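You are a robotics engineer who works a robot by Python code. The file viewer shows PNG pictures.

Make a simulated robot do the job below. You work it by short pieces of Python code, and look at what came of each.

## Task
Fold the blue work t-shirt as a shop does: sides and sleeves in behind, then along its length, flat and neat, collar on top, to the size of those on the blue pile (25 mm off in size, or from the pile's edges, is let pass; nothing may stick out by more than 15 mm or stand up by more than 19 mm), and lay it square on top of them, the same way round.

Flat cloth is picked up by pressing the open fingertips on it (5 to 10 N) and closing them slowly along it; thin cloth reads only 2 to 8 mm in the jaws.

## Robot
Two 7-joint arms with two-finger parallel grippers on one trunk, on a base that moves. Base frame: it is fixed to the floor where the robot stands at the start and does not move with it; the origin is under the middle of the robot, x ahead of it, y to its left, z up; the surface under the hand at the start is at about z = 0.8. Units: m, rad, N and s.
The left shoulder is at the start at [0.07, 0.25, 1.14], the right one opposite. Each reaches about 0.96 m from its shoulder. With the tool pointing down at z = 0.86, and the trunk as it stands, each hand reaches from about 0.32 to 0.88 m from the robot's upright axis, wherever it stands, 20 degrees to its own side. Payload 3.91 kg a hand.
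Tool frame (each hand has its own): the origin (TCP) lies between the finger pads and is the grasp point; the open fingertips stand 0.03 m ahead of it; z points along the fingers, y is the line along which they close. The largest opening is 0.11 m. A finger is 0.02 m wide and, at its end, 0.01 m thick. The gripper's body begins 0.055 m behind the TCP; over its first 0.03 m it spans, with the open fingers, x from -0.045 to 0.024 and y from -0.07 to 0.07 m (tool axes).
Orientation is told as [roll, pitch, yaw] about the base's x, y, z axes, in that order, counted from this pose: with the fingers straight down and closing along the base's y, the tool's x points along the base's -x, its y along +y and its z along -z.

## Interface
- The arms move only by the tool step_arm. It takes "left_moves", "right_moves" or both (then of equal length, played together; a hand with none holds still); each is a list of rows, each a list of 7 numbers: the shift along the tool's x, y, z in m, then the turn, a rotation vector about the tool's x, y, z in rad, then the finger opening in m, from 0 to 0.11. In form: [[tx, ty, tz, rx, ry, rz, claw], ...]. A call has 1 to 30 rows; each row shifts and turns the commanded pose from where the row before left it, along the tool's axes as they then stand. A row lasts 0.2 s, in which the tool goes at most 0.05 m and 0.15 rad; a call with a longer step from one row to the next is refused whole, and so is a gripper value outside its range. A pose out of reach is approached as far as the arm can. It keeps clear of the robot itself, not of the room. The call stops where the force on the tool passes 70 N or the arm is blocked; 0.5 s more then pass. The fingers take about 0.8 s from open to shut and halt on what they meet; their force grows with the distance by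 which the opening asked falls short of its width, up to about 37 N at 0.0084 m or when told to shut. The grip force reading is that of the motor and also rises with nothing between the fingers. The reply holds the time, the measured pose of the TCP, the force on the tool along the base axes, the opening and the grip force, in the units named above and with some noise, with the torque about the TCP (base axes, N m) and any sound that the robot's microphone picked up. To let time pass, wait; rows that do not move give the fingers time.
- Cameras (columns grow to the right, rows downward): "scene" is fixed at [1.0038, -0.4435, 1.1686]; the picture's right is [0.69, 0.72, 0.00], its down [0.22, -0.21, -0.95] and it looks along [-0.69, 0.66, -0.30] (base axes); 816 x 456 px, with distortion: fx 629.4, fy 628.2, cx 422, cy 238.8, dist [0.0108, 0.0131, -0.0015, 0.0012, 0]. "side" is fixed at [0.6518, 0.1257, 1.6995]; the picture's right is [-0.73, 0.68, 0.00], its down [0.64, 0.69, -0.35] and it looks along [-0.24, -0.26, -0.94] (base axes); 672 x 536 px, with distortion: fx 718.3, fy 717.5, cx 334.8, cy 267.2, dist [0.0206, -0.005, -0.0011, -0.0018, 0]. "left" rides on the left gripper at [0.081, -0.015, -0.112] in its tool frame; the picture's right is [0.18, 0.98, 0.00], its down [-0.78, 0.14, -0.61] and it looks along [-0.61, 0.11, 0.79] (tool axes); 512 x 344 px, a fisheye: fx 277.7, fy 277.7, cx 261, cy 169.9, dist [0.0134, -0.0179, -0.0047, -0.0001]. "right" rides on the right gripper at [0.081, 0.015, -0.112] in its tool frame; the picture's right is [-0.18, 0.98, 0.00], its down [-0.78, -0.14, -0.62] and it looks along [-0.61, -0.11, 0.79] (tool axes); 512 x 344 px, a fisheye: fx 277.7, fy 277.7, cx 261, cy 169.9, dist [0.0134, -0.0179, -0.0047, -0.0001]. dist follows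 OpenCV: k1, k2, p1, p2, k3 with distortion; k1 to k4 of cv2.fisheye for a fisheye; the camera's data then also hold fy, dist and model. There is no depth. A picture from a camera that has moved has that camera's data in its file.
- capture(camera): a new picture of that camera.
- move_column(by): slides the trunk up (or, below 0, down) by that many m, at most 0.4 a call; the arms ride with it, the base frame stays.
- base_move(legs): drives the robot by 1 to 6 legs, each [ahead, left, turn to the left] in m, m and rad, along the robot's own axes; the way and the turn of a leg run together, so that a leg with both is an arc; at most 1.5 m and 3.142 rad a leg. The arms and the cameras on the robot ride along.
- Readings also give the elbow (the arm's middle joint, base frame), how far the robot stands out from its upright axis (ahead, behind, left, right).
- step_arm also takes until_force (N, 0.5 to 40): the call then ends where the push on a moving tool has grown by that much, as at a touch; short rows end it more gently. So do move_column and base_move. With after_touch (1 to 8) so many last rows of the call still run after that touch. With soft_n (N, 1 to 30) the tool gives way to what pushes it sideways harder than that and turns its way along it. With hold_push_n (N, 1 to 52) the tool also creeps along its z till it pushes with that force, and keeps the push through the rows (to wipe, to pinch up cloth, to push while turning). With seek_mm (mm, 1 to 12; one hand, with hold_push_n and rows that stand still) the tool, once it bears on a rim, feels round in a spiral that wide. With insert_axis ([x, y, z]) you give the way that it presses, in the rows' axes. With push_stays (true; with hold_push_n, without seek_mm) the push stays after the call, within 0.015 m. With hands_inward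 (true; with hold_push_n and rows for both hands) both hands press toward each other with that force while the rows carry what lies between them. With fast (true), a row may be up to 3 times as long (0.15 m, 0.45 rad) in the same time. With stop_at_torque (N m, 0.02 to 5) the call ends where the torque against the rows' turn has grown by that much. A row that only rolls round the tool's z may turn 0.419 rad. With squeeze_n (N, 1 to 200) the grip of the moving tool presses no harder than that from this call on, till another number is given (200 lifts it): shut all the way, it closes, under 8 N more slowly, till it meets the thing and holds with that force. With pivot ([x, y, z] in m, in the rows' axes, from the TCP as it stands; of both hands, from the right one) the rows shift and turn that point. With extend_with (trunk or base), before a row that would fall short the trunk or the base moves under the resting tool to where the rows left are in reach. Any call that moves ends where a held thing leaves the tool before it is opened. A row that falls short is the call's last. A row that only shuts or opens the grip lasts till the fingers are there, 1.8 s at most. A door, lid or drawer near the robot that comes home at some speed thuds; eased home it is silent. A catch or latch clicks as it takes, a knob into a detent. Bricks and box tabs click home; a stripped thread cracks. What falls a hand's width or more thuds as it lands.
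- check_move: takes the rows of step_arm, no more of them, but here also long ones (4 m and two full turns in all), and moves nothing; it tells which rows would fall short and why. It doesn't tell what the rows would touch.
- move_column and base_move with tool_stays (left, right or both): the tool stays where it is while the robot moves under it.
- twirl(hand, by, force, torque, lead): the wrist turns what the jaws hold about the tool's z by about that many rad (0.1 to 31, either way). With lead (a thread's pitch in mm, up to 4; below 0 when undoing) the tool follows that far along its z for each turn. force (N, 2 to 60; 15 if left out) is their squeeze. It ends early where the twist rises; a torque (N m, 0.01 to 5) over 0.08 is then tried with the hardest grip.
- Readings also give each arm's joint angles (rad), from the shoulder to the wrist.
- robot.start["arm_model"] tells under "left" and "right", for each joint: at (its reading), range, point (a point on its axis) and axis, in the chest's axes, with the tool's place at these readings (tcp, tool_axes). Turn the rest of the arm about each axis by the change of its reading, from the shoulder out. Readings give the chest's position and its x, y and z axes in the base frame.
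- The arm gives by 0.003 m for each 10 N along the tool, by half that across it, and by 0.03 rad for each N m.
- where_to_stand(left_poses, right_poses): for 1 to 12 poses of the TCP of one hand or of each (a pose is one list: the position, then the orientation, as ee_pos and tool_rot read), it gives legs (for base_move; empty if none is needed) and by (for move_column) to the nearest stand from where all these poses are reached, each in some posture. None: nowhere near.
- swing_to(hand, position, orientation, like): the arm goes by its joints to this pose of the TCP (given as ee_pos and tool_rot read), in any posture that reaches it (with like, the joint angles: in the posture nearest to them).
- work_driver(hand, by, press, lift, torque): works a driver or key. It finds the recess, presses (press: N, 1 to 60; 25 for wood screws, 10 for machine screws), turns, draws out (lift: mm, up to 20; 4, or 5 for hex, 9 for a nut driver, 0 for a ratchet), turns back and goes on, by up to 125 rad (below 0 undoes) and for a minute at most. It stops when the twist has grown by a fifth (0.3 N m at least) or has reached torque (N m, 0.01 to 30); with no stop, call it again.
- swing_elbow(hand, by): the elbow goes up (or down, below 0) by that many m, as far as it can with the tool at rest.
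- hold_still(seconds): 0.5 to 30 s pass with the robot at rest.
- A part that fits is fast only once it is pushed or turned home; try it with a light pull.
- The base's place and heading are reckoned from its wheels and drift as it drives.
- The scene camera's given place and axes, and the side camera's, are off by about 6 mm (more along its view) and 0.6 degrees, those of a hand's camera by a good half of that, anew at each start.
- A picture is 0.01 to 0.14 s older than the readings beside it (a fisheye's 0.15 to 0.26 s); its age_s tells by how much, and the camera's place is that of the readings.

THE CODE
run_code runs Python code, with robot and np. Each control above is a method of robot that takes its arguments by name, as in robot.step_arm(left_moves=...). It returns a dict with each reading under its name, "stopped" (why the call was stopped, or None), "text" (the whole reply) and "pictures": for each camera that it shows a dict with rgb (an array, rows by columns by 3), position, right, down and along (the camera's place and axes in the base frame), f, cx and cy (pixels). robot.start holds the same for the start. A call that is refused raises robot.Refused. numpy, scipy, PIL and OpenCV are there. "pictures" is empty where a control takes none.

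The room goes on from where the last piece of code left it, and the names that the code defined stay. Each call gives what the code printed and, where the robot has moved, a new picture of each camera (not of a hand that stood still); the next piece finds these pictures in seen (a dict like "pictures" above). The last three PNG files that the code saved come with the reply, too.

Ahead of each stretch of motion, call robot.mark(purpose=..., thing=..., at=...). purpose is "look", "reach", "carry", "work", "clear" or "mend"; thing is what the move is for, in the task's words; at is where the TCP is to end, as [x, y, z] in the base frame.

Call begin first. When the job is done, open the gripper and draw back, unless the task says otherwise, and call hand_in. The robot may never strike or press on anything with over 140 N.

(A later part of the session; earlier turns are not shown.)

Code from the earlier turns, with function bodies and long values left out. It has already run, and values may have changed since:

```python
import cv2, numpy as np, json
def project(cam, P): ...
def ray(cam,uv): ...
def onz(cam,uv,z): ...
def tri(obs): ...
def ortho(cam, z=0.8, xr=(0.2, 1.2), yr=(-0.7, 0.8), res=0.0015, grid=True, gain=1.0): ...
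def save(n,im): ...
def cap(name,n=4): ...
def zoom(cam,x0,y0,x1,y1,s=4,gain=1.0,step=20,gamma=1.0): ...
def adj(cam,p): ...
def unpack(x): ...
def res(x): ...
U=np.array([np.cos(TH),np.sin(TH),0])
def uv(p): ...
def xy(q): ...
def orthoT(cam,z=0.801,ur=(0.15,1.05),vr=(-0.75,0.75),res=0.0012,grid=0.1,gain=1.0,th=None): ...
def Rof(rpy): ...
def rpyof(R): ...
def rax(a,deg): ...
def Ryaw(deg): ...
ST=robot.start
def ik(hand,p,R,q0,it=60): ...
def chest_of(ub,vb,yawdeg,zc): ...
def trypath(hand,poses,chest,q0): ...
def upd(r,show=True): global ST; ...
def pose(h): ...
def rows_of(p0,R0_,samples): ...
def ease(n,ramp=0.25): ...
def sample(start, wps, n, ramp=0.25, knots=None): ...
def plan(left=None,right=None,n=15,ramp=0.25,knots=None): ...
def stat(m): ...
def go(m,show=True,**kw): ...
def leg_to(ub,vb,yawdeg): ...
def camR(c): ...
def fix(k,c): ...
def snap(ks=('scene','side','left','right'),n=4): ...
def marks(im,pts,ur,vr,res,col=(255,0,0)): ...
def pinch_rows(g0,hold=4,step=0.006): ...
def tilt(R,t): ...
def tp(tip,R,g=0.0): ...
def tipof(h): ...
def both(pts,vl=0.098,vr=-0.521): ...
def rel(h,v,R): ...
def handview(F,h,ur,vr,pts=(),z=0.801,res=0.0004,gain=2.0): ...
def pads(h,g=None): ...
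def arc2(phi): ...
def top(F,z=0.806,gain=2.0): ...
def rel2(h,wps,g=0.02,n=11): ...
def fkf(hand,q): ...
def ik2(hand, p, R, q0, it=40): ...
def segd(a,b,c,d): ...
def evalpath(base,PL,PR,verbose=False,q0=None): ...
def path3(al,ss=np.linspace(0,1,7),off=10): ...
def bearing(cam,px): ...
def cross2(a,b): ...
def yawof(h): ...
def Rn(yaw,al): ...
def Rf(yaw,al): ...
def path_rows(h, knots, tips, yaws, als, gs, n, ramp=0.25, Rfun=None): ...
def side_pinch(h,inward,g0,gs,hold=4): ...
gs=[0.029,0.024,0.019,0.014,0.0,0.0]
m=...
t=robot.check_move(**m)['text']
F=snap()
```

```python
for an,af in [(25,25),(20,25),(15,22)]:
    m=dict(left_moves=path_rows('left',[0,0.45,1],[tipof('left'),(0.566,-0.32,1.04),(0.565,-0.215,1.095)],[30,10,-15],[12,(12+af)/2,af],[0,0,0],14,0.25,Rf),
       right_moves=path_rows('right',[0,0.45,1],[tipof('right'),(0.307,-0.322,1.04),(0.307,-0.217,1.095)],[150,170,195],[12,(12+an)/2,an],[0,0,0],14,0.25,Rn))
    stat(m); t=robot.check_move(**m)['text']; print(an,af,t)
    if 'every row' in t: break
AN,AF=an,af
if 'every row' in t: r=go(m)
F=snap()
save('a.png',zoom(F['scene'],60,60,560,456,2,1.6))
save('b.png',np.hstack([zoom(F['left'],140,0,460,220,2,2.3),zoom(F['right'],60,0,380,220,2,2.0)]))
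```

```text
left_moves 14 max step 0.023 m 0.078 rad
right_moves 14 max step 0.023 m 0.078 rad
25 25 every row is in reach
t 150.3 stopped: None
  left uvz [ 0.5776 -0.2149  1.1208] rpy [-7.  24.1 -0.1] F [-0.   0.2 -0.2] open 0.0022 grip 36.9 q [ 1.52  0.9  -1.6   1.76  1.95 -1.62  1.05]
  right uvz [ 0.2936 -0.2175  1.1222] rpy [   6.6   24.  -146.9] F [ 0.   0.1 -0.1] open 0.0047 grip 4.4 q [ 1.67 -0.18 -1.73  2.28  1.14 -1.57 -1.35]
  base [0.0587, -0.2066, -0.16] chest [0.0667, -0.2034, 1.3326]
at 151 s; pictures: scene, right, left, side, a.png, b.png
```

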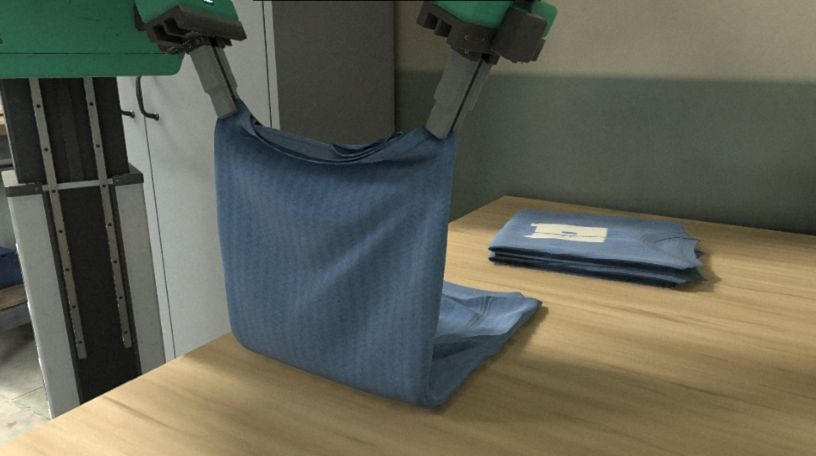

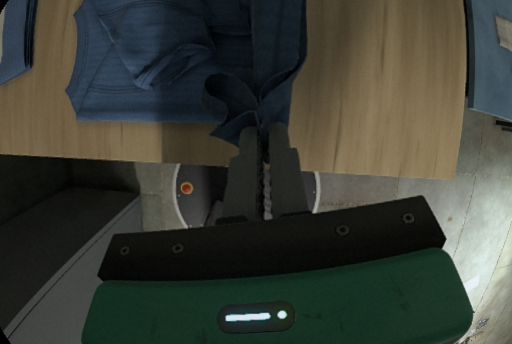

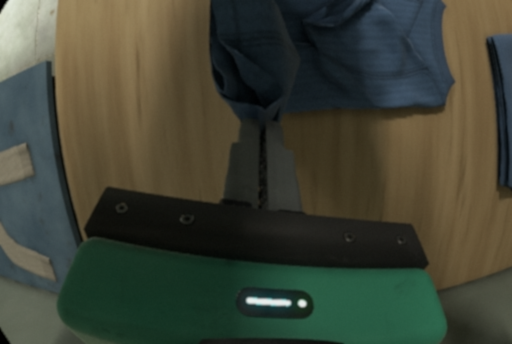

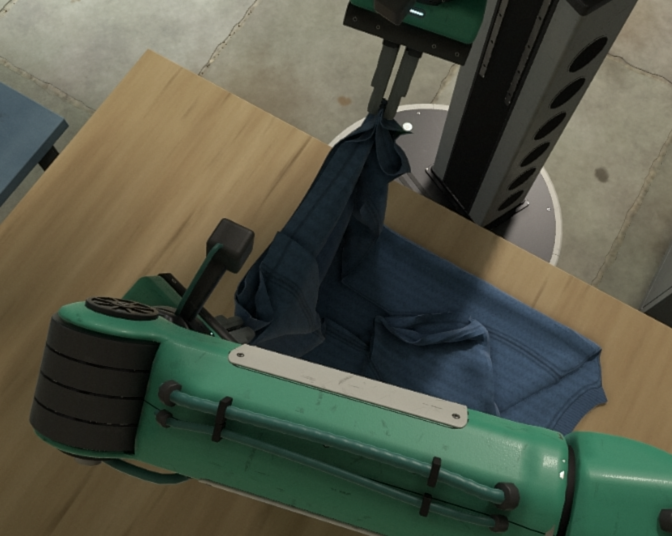

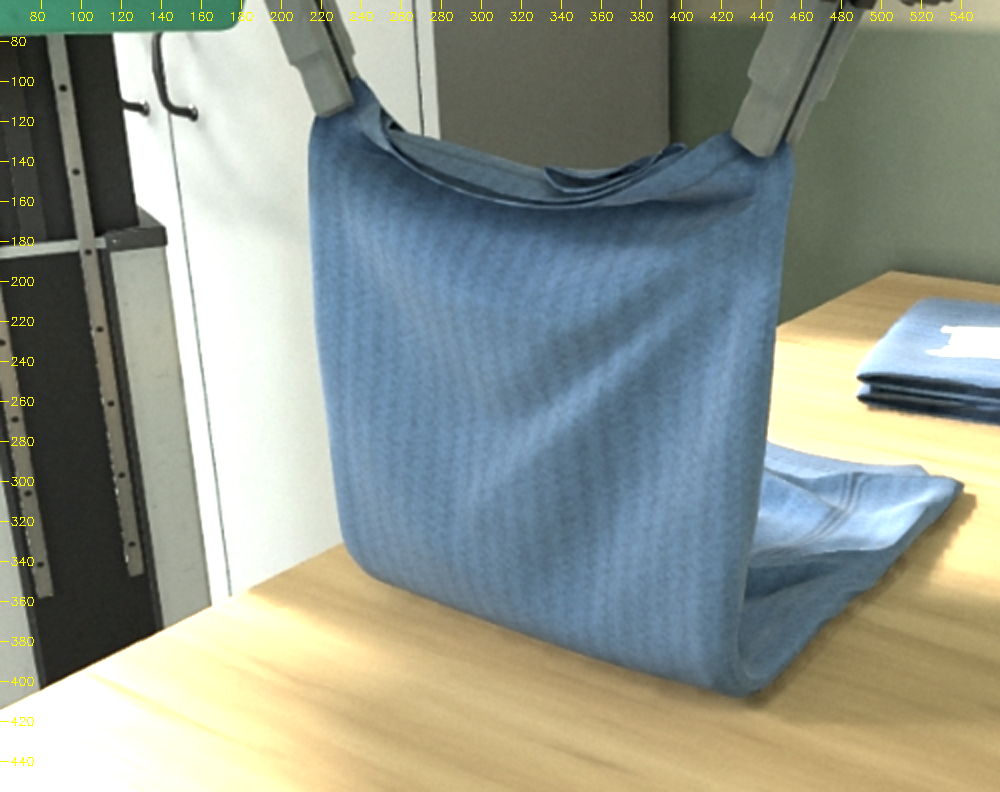

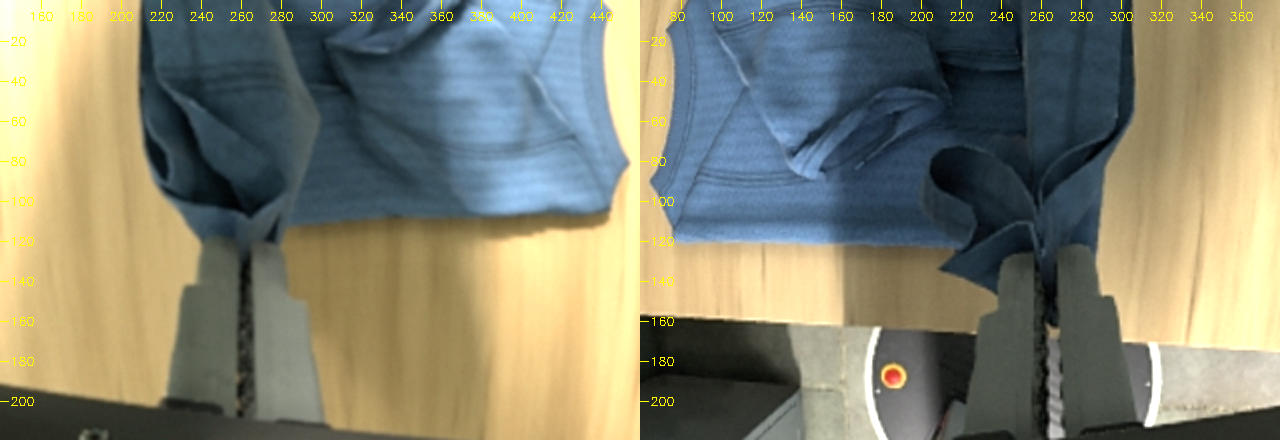

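```python
m=dict(left_moves=path_rows('left',[0,1],[tipof('left'),(0.573,-0.208,1.095)],[-15,-20],[25,30],[0,0],5,0.25,Rf),
       right_moves=path_rows('right',[0,1],[tipof('right'),(0.299,-0.210,1.095)],[195,200],[25,28],[0,0],5,0.25,Rn))
stat(m); t=robot.check_move(**m)['text']; print(t)
if 'every row' in t: r=go(m)
F=snap()
save('a.png',zoom(F['scene'],160,60,500,260,4,1.6))
save('b.png',zoom(F['side'],200,80,460,400,4,2.6))
```

```text
left_moves 5 max step 0.003 m 0.032 rad
right_moves 5 max step 0.003 m 0.027 rad
right hand would fall short: row 4 (row 4: the arm would meet the robot's body; short by 0.003 m and 0.035 rad; the last pose is in reach with the trunk moved by -0.2 m; with extend_with the robot looks for a place from which the rows are in reach)
at 151 s; pictures: scene, side, a.png, b.png
```

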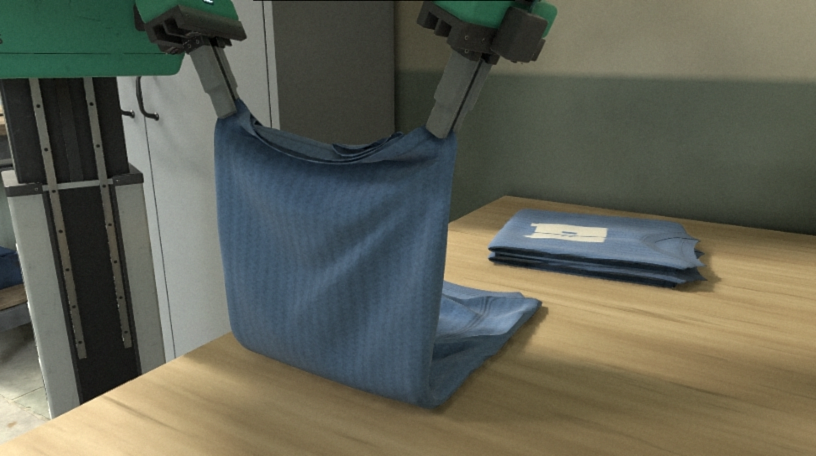

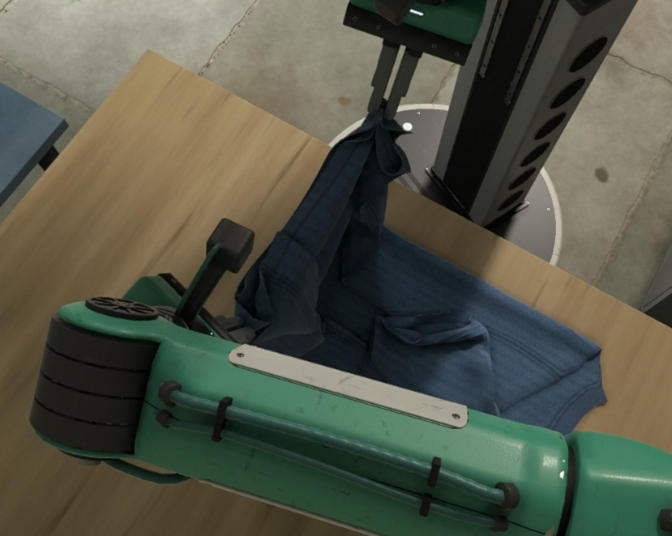

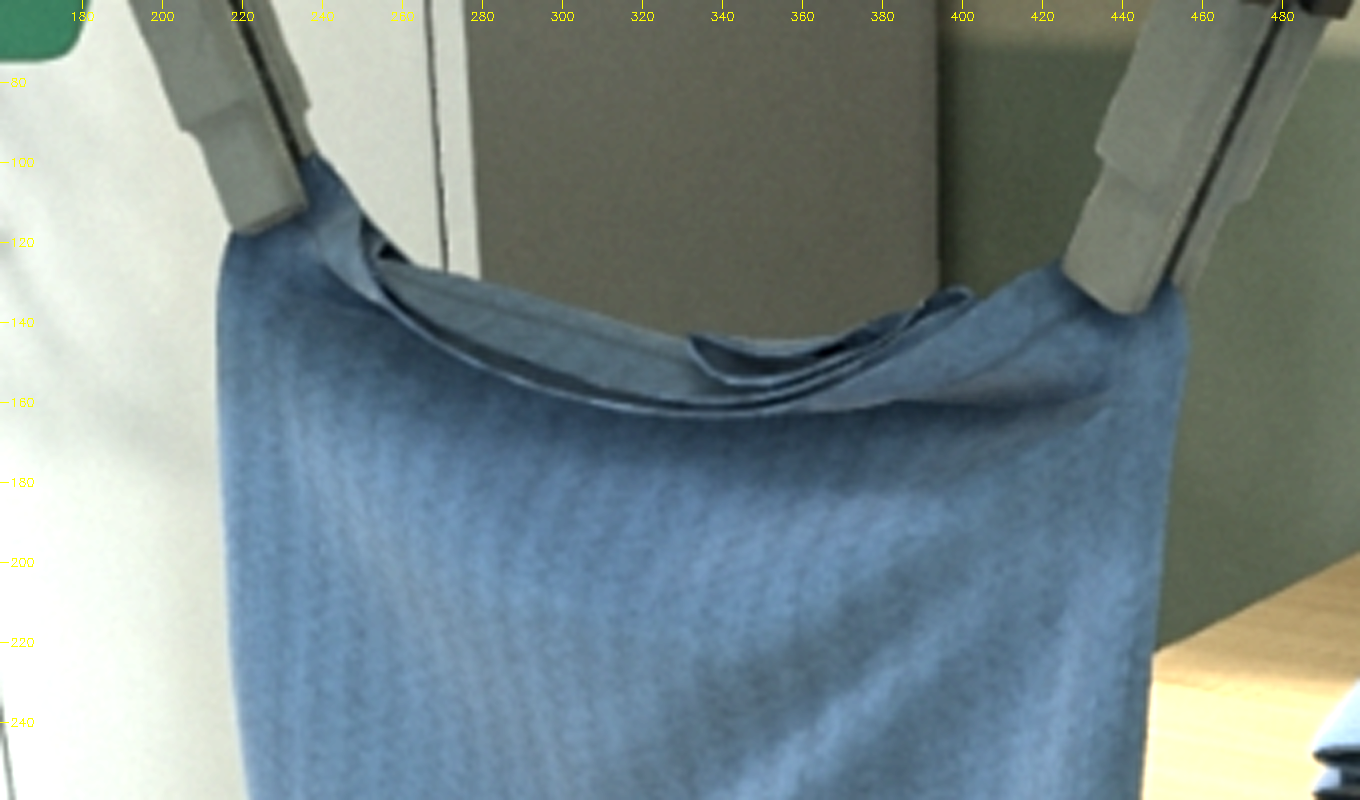

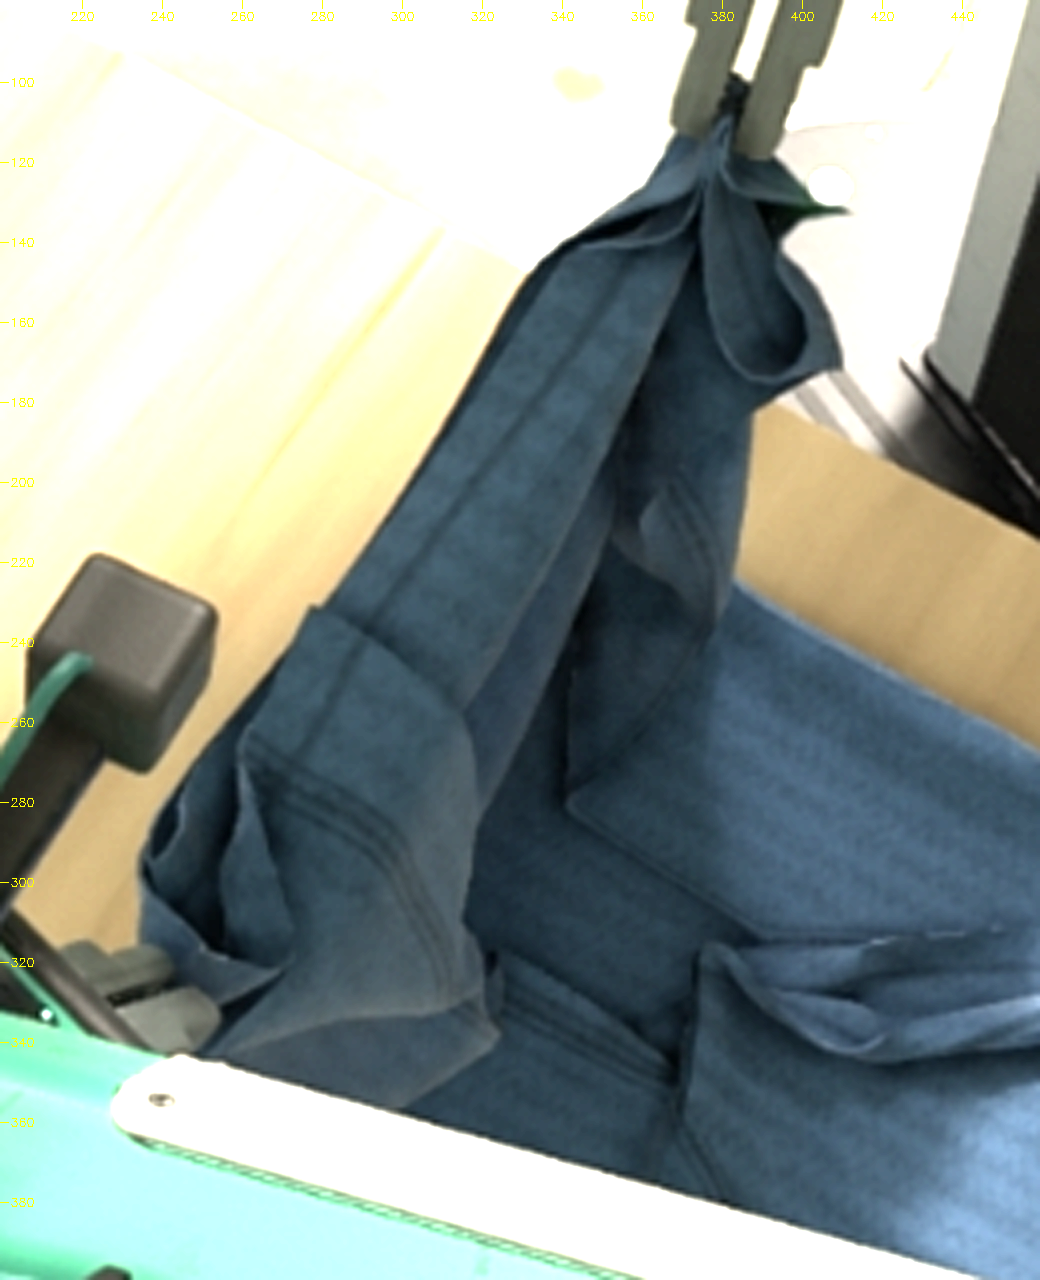

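```python
def path3b(an,af,ss):
    N=[];Fa=[]
    for s in ss:
        v=-0.215+0.32*s; h=0.295-0.275*s
        N.append(tp((0.30+0.01*s,v,0.8+h),Rn(195+70*s,an))); Fa.append(tp((0.572-0.012*s,v,0.8+h),Rf(-15-70*s,af)))
    return N,Fa
q0={h:ST[h+'_joint angles'] for h in ('left','right')}
for base in [(0,0,-25,1.333),(0,0,-15,1.333),(-0.02,0,-20,1.333),(0,0,-35,1.333),(0,0.0,-5,1.333),(0.02,0.02,-20,1.333)]:
  for an in (15,25,35):
    N,Fa=path3b(an,25,np.linspace(0,1,6)); e,d,b,j=evalpath(base,Fa,N,q0=q0); print(base,an,'e %.3f arms %.2f body %.3f'%(e,d,b),j)
N,Fa=path3b(25,25,[0]); print(evalpath((0,-0.215,-25,1.333),Fa,N,q0=q0))
```

```text
(0, 0, -25, 1.333) 15 e 0.005 arms 0.27 body 0.050 {'left': array([ 1.08, -0.53,  1.08]), 'right': array([-1.87, -2.82, -1.87])}
(0, 0, -25, 1.333) 25 e 0.035 arms 0.27 body 0.019 {'left': array([ 1.08, -0.53,  1.08]), 'right': array([-1.75, -2.73, -1.68])}
(0, 0, -25, 1.333) 35 e 0.062 arms 0.25 body 0.013 {'left': array([ 1.08, -0.53,  1.08]), 'right': array([-1.57, -2.67, -1.47])}
(0, 0, -15, 1.333) 15 e 0.042 arms 0.26 body 0.072 {'left': array([ 0.96, -0.58,  0.96]), 'right': array([-1.82, -2.54, -1.72])}
(0, 0, -15, 1.333) 25 e 0.072 arms 0.24 body 0.038 {'left': array([ 0.96, -0.58,  0.96]), 'right': array([-1.67, -2.46, -1.49])}
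(0, 0, -15, 1.333) 35 e 0.100 arms 0.22 body 0.020 {'left': array([ 0.96, -0.58,  0.96]), 'right': array([-1.44, -2.42, -1.24])}
(-0.02, 0, -20, 1.333) 15 e 0.007 arms 0.27 body 0.080 {'left': array([ 0.96, -0.59,  0.96]), 'right': array([-1.86, -2.71, -1.86])}
(-0.02, 0, -20, 1.333) 25 e 0.036 arms 0.27 body 0.048 {'left': array([ 0.96, -0.59,  0.96]), 'right': array([-1.74, -2.62, -1.66])}
(-0.02, 0, -20, 1.333) 35 e 0.063 arms 0.25 body 0.032 {'left': array([ 0.96, -0.59,  0.96]), 'right': array([-1.55, -2.56, -1.44])}
(0, 0, -35, 1.333) 15 e 0.000 arms 0.27 body 0.022 {'left': array([ 1.17, -0.51,  1.17]), 'right': array([-1.99, -3.15, -1.99])}
(0, 0, -35, 1.333) 25 e 0.000 arms 0.28 body 0.009 {'left': array([ 1.17, -0.51,  1.17]), 'right': array([-1.85, -3.02, -1.85])}
(0, 0, -35, 1.333) 35 e 0.025 arms 0.28 body 0.000 {'left': array([ 1.17, -0.51,  1.17]), 'right': array([-1.7 , -2.93, -1.67])}
(0, 0.0, -5, 1.333) 15 e 0.080 arms 0.23 body 0.086 {'left': array([ 0.79, -0.66,  0.79]), 'right': array([-1.8 , -2.28, -1.5 ])}
(0, 0.0, -5, 1.333) 25 e 0.110 arms 0.21 body 0.051 {'left': array([ 0.79, -0.66,  0.79]), 'right': array([-1.61, -2.2 , -1.25])}
(0, 0.0, -5, 1.333) 35 e 0.138 arms 0.20 body 0.021 {'left': array([ 0.79, -0.66,  0.79]), 'right': array([-1.31, -2.17, -1.  ])}
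(0.02, 0.02, -20, 1.333) 15 e 0.042 arms 0.26 body 0.050 {'left': array([ 1.07, -0.48,  1.07]), 'right': array([-1.9 , -2.57, -1.79])}
(0.02, 0.02, -20, 1.333) 25 e 0.073 arms 0.24 body 0.018 {'left': array([ 1.07, -0.48,  1.07]), 'right': array([-1.76, -2.5 , -1.54])}
(0.02, 0.02, -20, 1.333) 35 e 0.101 arms 0.22 body 0.005 {'left': array([ 1.07, -0.48,  1.07]), 'right': array([-1.56, -2.46, -1.33])}
(np.float64(0.0003993521664596602), np.float64(0.20656417682477324), np.float64(0.027567845355631115), {'left': array([1.01, 1.01, 1.01]), 'right': array([-1.35, -1.35, -1.35])})
at 151 s; pictures: none, as the robot has not moved
```

```python
for base in [(0,0,-25,1.42),(0,0,-25,1.49),(0,0,-32,1.42),(0,0,-32,1.49),(-0.03,0,-28,1.45),(0,-0.05,-25,1.45),(-0.04,-0.04,-25,1.45)]:
  for an in (15,28):
    N,Fa=path3b(an,28,np.linspace(0,1,6)); e,d,b,j=evalpath(base,Fa,N,q0=q0); print(base,an,'e %.3f arms %.2f body %.3f'%(e,d,b),j)
N,Fa=path3b(25,25,np.linspace(0,1,6)); evalpath((-0.03,0,-28,1.45),Fa,N,True,q0=q0)
```

```text
(0, 0, -25, 1.42) 15 e 0.000 arms 0.27 body 0.080 {'left': array([ 0.98, -0.68,  0.98]), 'right': array([-1.78, -2.87, -1.78])}
(0, 0, -25, 1.42) 28 e 0.019 arms 0.28 body 0.057 {'left': array([ 0.98, -0.68,  0.98]), 'right': array([-1.54, -2.71, -1.54])}
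(0, 0, -25, 1.49) 15 e 0.000 arms 0.27 body 0.109 {'left': array([ 0.91, -0.81,  0.91]), 'right': array([-1.7 , -2.94, -1.7 ])}
(0, 0, -25, 1.49) 28 e 0.000 arms 0.28 body 0.084 {'left': array([ 0.91, -0.81,  0.91]), 'right': array([-1.45, -2.73, -1.45])}
(0, 0, -32, 1.42) 15 e 0.000 arms 0.27 body 0.069 {'left': array([ 1.04, -0.66,  1.04]), 'right': array([-1.87, -3.07, -1.87])}
(0, 0, -32, 1.42) 28 e 0.000 arms 0.28 body 0.052 {'left': array([ 1.04, -0.66,  1.04]), 'right': array([-1.64, -2.89, -1.64])}
(0, 0, -32, 1.49) 15 e 0.000 arms 0.27 body 0.105 {'left': array([ 0.97, -0.78,  0.97]), 'right': array([-1.81, -3.15, -1.81])}
(0, 0, -32, 1.49) 28 e 0.000 arms 0.28 body 0.083 {'left': array([ 0.97, -0.78,  0.97]), 'right': array([-1.55, -2.91, -1.55])}
(-0.03, 0, -28, 1.45) 15 e 0.000 arms 0.27 body 0.113 {'left': array([ 0.9, -0.8,  0.9]), 'right': array([-1.86, -3.07, -1.86])}
(-0.03, 0, -28, 1.45) 28 e 0.000 arms 0.28 body 0.087 {'left': array([ 0.9, -0.8,  0.9]), 'right': array([-1.61, -2.86, -1.61])}
(0, -0.05, -25, 1.45) 15 e 0.000 arms 0.27 body 0.079 {'left': array([ 0.96, -0.8 ,  0.96]), 'right': array([-1.63, -3.14, -1.63])}
(0, -0.05, -25, 1.45) 28 e 0.000 arms 0.28 body 0.043 {'left': array([ 0.96, -0.8 ,  0.96]), 'right': array([-1.39, -2.95, -1.39])}
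(-0.04, -0.04, -25, 1.45) 15 e 0.000 arms 0.27 body 0.111 {'left': array([ 0.85, -0.88,  0.85]), 'right': array([-1.76, -3.25, -1.76])}
(-0.04, -0.04, -25, 1.45) 28 e 0.000 arms 0.28 body 0.081 {'left': array([ 0.85, -0.88,  0.85]), 'right': array([-1.52, -3.01, -1.52])}
l [ 0.585 -0.215  1.122] e 0.000 [ 1.37  0.36 -1.64  1.1   1.88 -1.51  0.93] elb [0.53 0.12 1.37]
r [ 0.287 -0.215  1.122] e 0.000 [ 1.6   0.39 -2.15  2.34  0.7  -1.18 -1.67] elb [ 0.18 -0.55  1.45]
l [ 0.582 -0.151  1.067] e 0.000 [ 1.29  0.49 -1.66  1.22  1.82 -1.44  0.66] elb [0.53 0.18 1.35]
r [ 0.289 -0.151  1.067] e 0.000 [ 1.5   0.15 -2.22  2.22  0.62 -1.22 -1.74] elb [ 0.24 -0.48  1.41]
l [ 0.58  -0.087  1.012] e 0.000 [ 1.2   0.6  -1.67  1.28  1.77 -1.37  0.35] elb [0.52 0.23 1.33]
r [ 0.291 -0.087  1.012] e 0.000 [ 1.41 -0.07 -2.29  2.05  0.6  -1.21 -1.86] elb [ 0.28 -0.4   1.38]
l [ 0.577 -0.023  0.957] e 0.000 [ 1.11  0.69 -1.68  1.28  1.73 -1.29  0.01] elb [0.51 0.27 1.31]
r [ 0.293 -0.023  0.957] e 0.000 [ 1.32 -0.28 -2.37  1.85  0.61 -1.16 -2.02] elb [ 0.29 -0.31  1.34]
l [0.575 0.041 0.902] e 0.000 [ 1.01  0.76 -1.69  1.24  1.72 -1.22 -0.35] elb [0.49 0.3  1.29]
r [0.295 0.041 0.902] e 0.000 [ 1.08 -0.34 -2.34  1.6   0.56 -1.2  -2.4 ] elb [ 0.26 -0.27  1.26]
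l [0.573 0.105 0.847] e 0.000 [ 0.9   0.79 -1.69  1.13  1.73 -1.15 -0.75] elb [0.48 0.32 1.27]
r [0.297 0.105 0.847] e 0.000 [ 0.74 -0.34 -2.19  1.3   0.38 -1.22 -2.91] elb [ 0.19 -0.23  1.17]
at 151 s; pictures: none, as the robot has not moved
```

```python
robot.mark(purpose='work',thing='blue work t-shirt, fold the hem up to the shoulders',at=[float(a) for a in xy([0.56,0.10,0.85])])
r=upd(robot.move_column(by=0.145,tool_stays='both'))
if r['stopped'] is None:
    r=upd(robot.base_move(legs=[leg_to(0.003,-0.005,-27)],tool_stays='both')); print(r['text'][:150])
```

```text
t 153.3 stopped: None
  left uvz [ 0.5772 -0.2147  1.1199] rpy [-7.3 24.  -0.2] F [-0.7  0.3 -0.2] open 0.0022 grip 37.1 q [ 1.31  0.84 -1.69  1.66  1.79 -1.41  0.94]
  right uvz [ 0.2928 -0.2176  1.121 ] rpy [   7.1   24.  -146.6] F [-0.3  0.1  0. ] open 0.0047 grip 4.5 q [ 1.47 -0.24 -2.1   2.15  0.8  -1.44 -1.27]
  base [0.0586, -0.2066, -0.16] chest [0.067, -0.2031, 1.4787]
t 158.3 stopped: None
  left uvz [ 0.5742 -0.2199  1.1212] rpy [-7.1 24.1 -0.4] F [-0.2  0.3 -0.2] open 0.0022 grip 36.6 q [ 1.33  0.38 -1.66  1.27  1.83 -1.43  1.04]
  right uvz [ 0.2899 -0.2229  1.1219] rpy [   6.8   23.9 -147. ] F [-0.4  0.5 -0.2] open 0.0047 grip 4.5 q [ 1.66  0.29 -2.35  2.41  0.54 -1.16 -1.41]
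  base [0.0051, -0.0059, -0.183] chest [0.0114, -0.008, 1.4777]
time_s: 158.3
left_ee_pos: [0.613, -0.0478, 1.1212]
left_tool_rot: [-0.124, 0.421, -0.007]
left_contact_force: [-0.3, 0.2, -0.2]
left_ft_torque: [-0.0
at 158 s; pictures: scene, right, left, side
```

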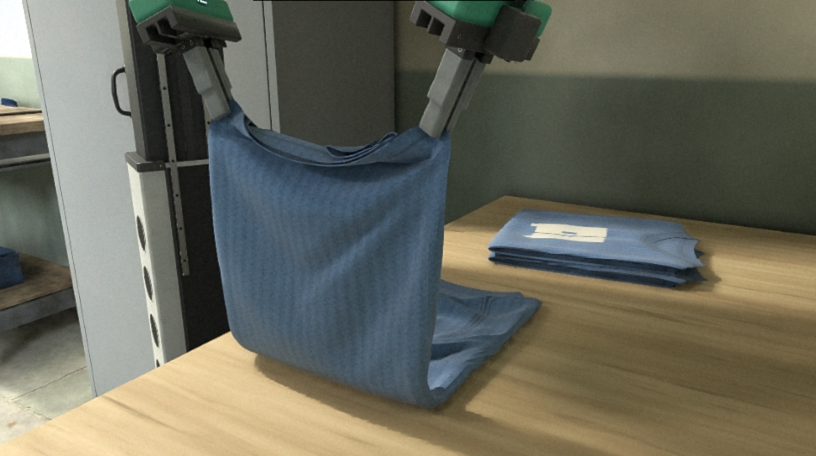

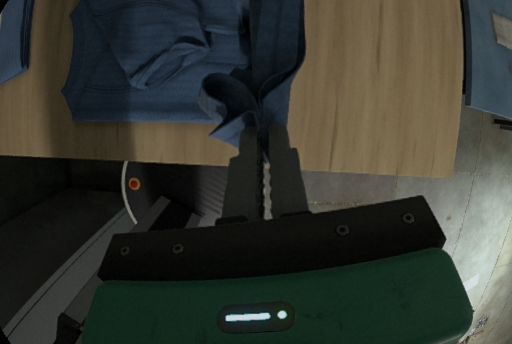

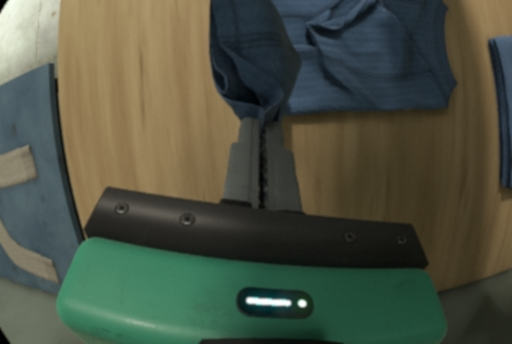

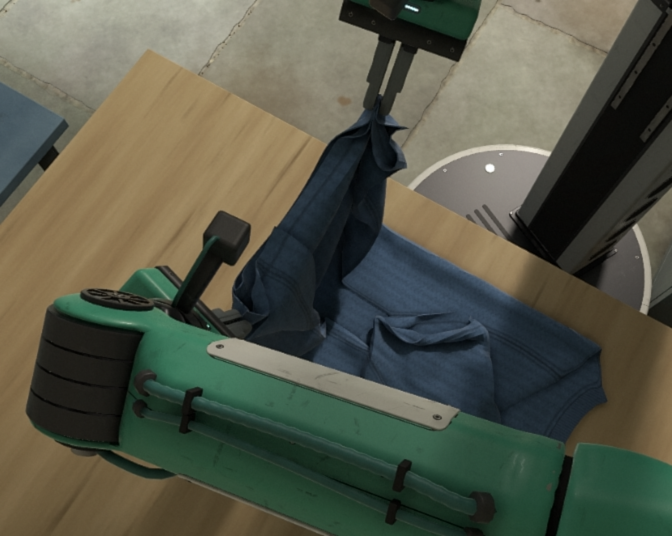

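```python
m=dict(left_moves=path_rows('left',[0,0.4,1],[tipof('left'),(0.572,-0.17,1.078),(0.573,-0.10,1.03)],[-17,-22,-30],[25,30,34],[0,0,0],11,0.25,Rf),
       right_moves=path_rows('right',[0,0.4,1],[tipof('right'),(0.302,-0.172,1.078),(0.301,-0.102,1.03)],[196,202,210],[25,27,28],[0,0,0],11,0.25,Rn))
stat(m); t=robot.check_move(**m)['text']; print(t)
if 'every row' in t: r=go(m)
F=snap()
save('a.png',zoom(F['scene'],200,100,560,420,3,1.6))
save('b.png',np.hstack([zoom(F['left'],140,0,460,220,2,2.3),zoom(F['right'],60,0,380,220,2,2.0)]))
```

```text
left_moves 11 max step 0.018 m 0.036 rad
right_moves 11 max step 0.017 m 0.033 rad
every row is in reach
t 161.3 stopped: None
  left uvz [ 0.5899 -0.0992  1.0545] rpy [-18.7  28.8 -18.4] F [-0.2  0.1  0.4] open 0.0022 grip 37.4 q [ 1.18  0.58 -1.63  1.28  1.88 -1.46  0.57]
  right uvz [ 0.2871 -0.1013  1.0568] rpy [  14.8   24.  -130.3] F [-0.2  0.4  0.1] open 0.0047 grip 4.9 q [ 1.41 -0.07 -2.33  2.2   0.49 -1.36 -1.5 ]
  base [0.0051, -0.0059, -0.183] chest [0.0113, -0.0065, 1.4783]
at 162 s; pictures: scene, right, left, side, a.png, b.png
```

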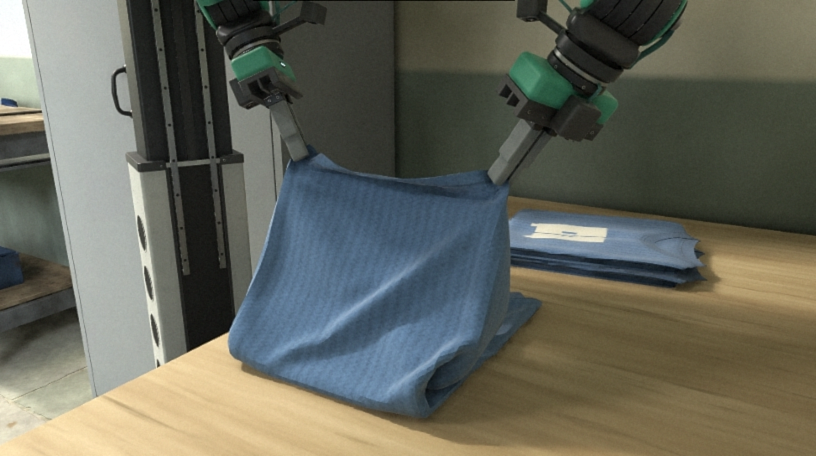

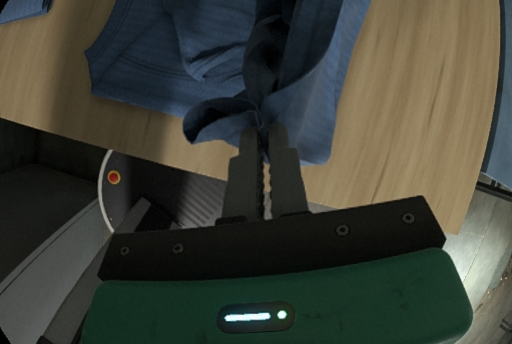

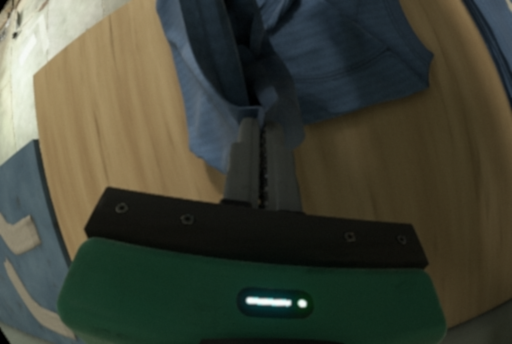

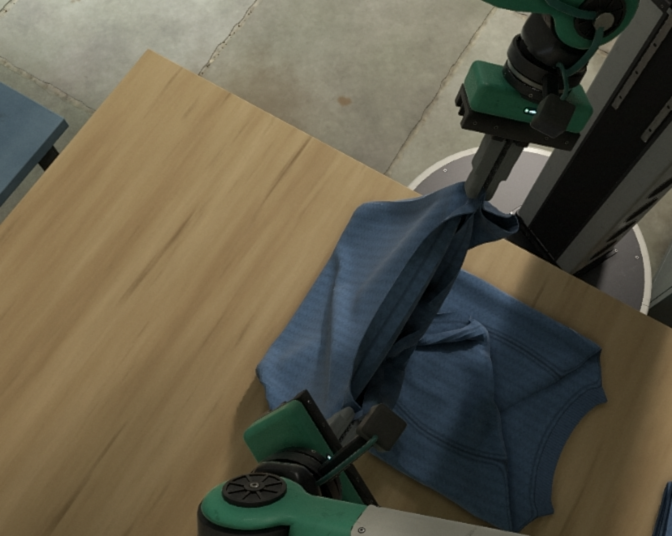

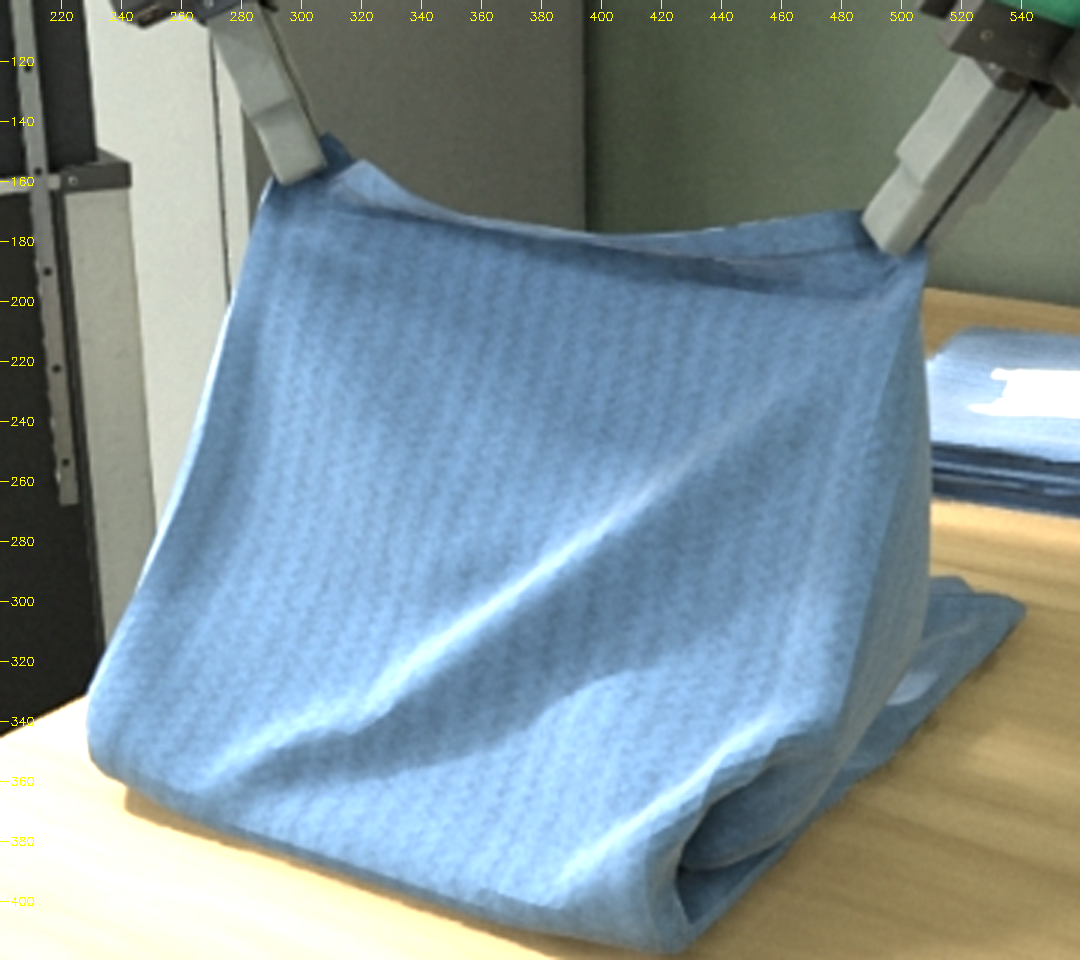

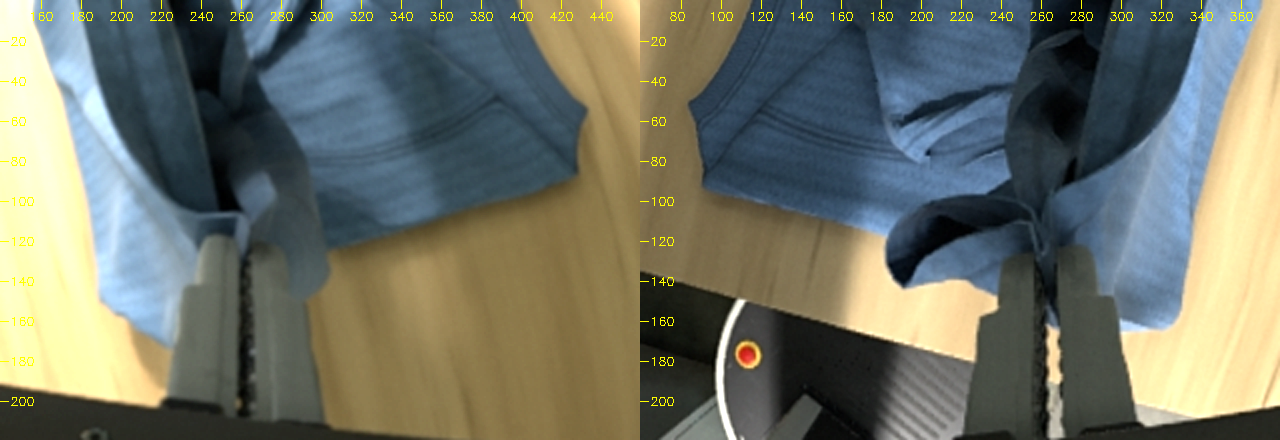

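```python
for n,a,b in [('nose far',(422,412),(258,374)),('nose near',(230,348),(357,207))]:
    p,e=tri([(F['scene'],a),(F['side'],b)]); print(n,np.round(uv(p),4),np.round(e,4))
save('a.png',zoom(F['side'],240,160,560,460,4,2.6))
save('b.png',zoom(F['right'],160,0,380,180,5,2.6))
save('c.png',zoom(F['left'],150,0,370,180,5,2.8))
```

```text
nose far [ 0.5584 -0.2367  0.8153] [0.0032 0.0032]
nose near [ 0.3013 -0.245   0.8229] [0.0019 0.0019]
at 162 s; pictures: a.png, b.png, c.png
```

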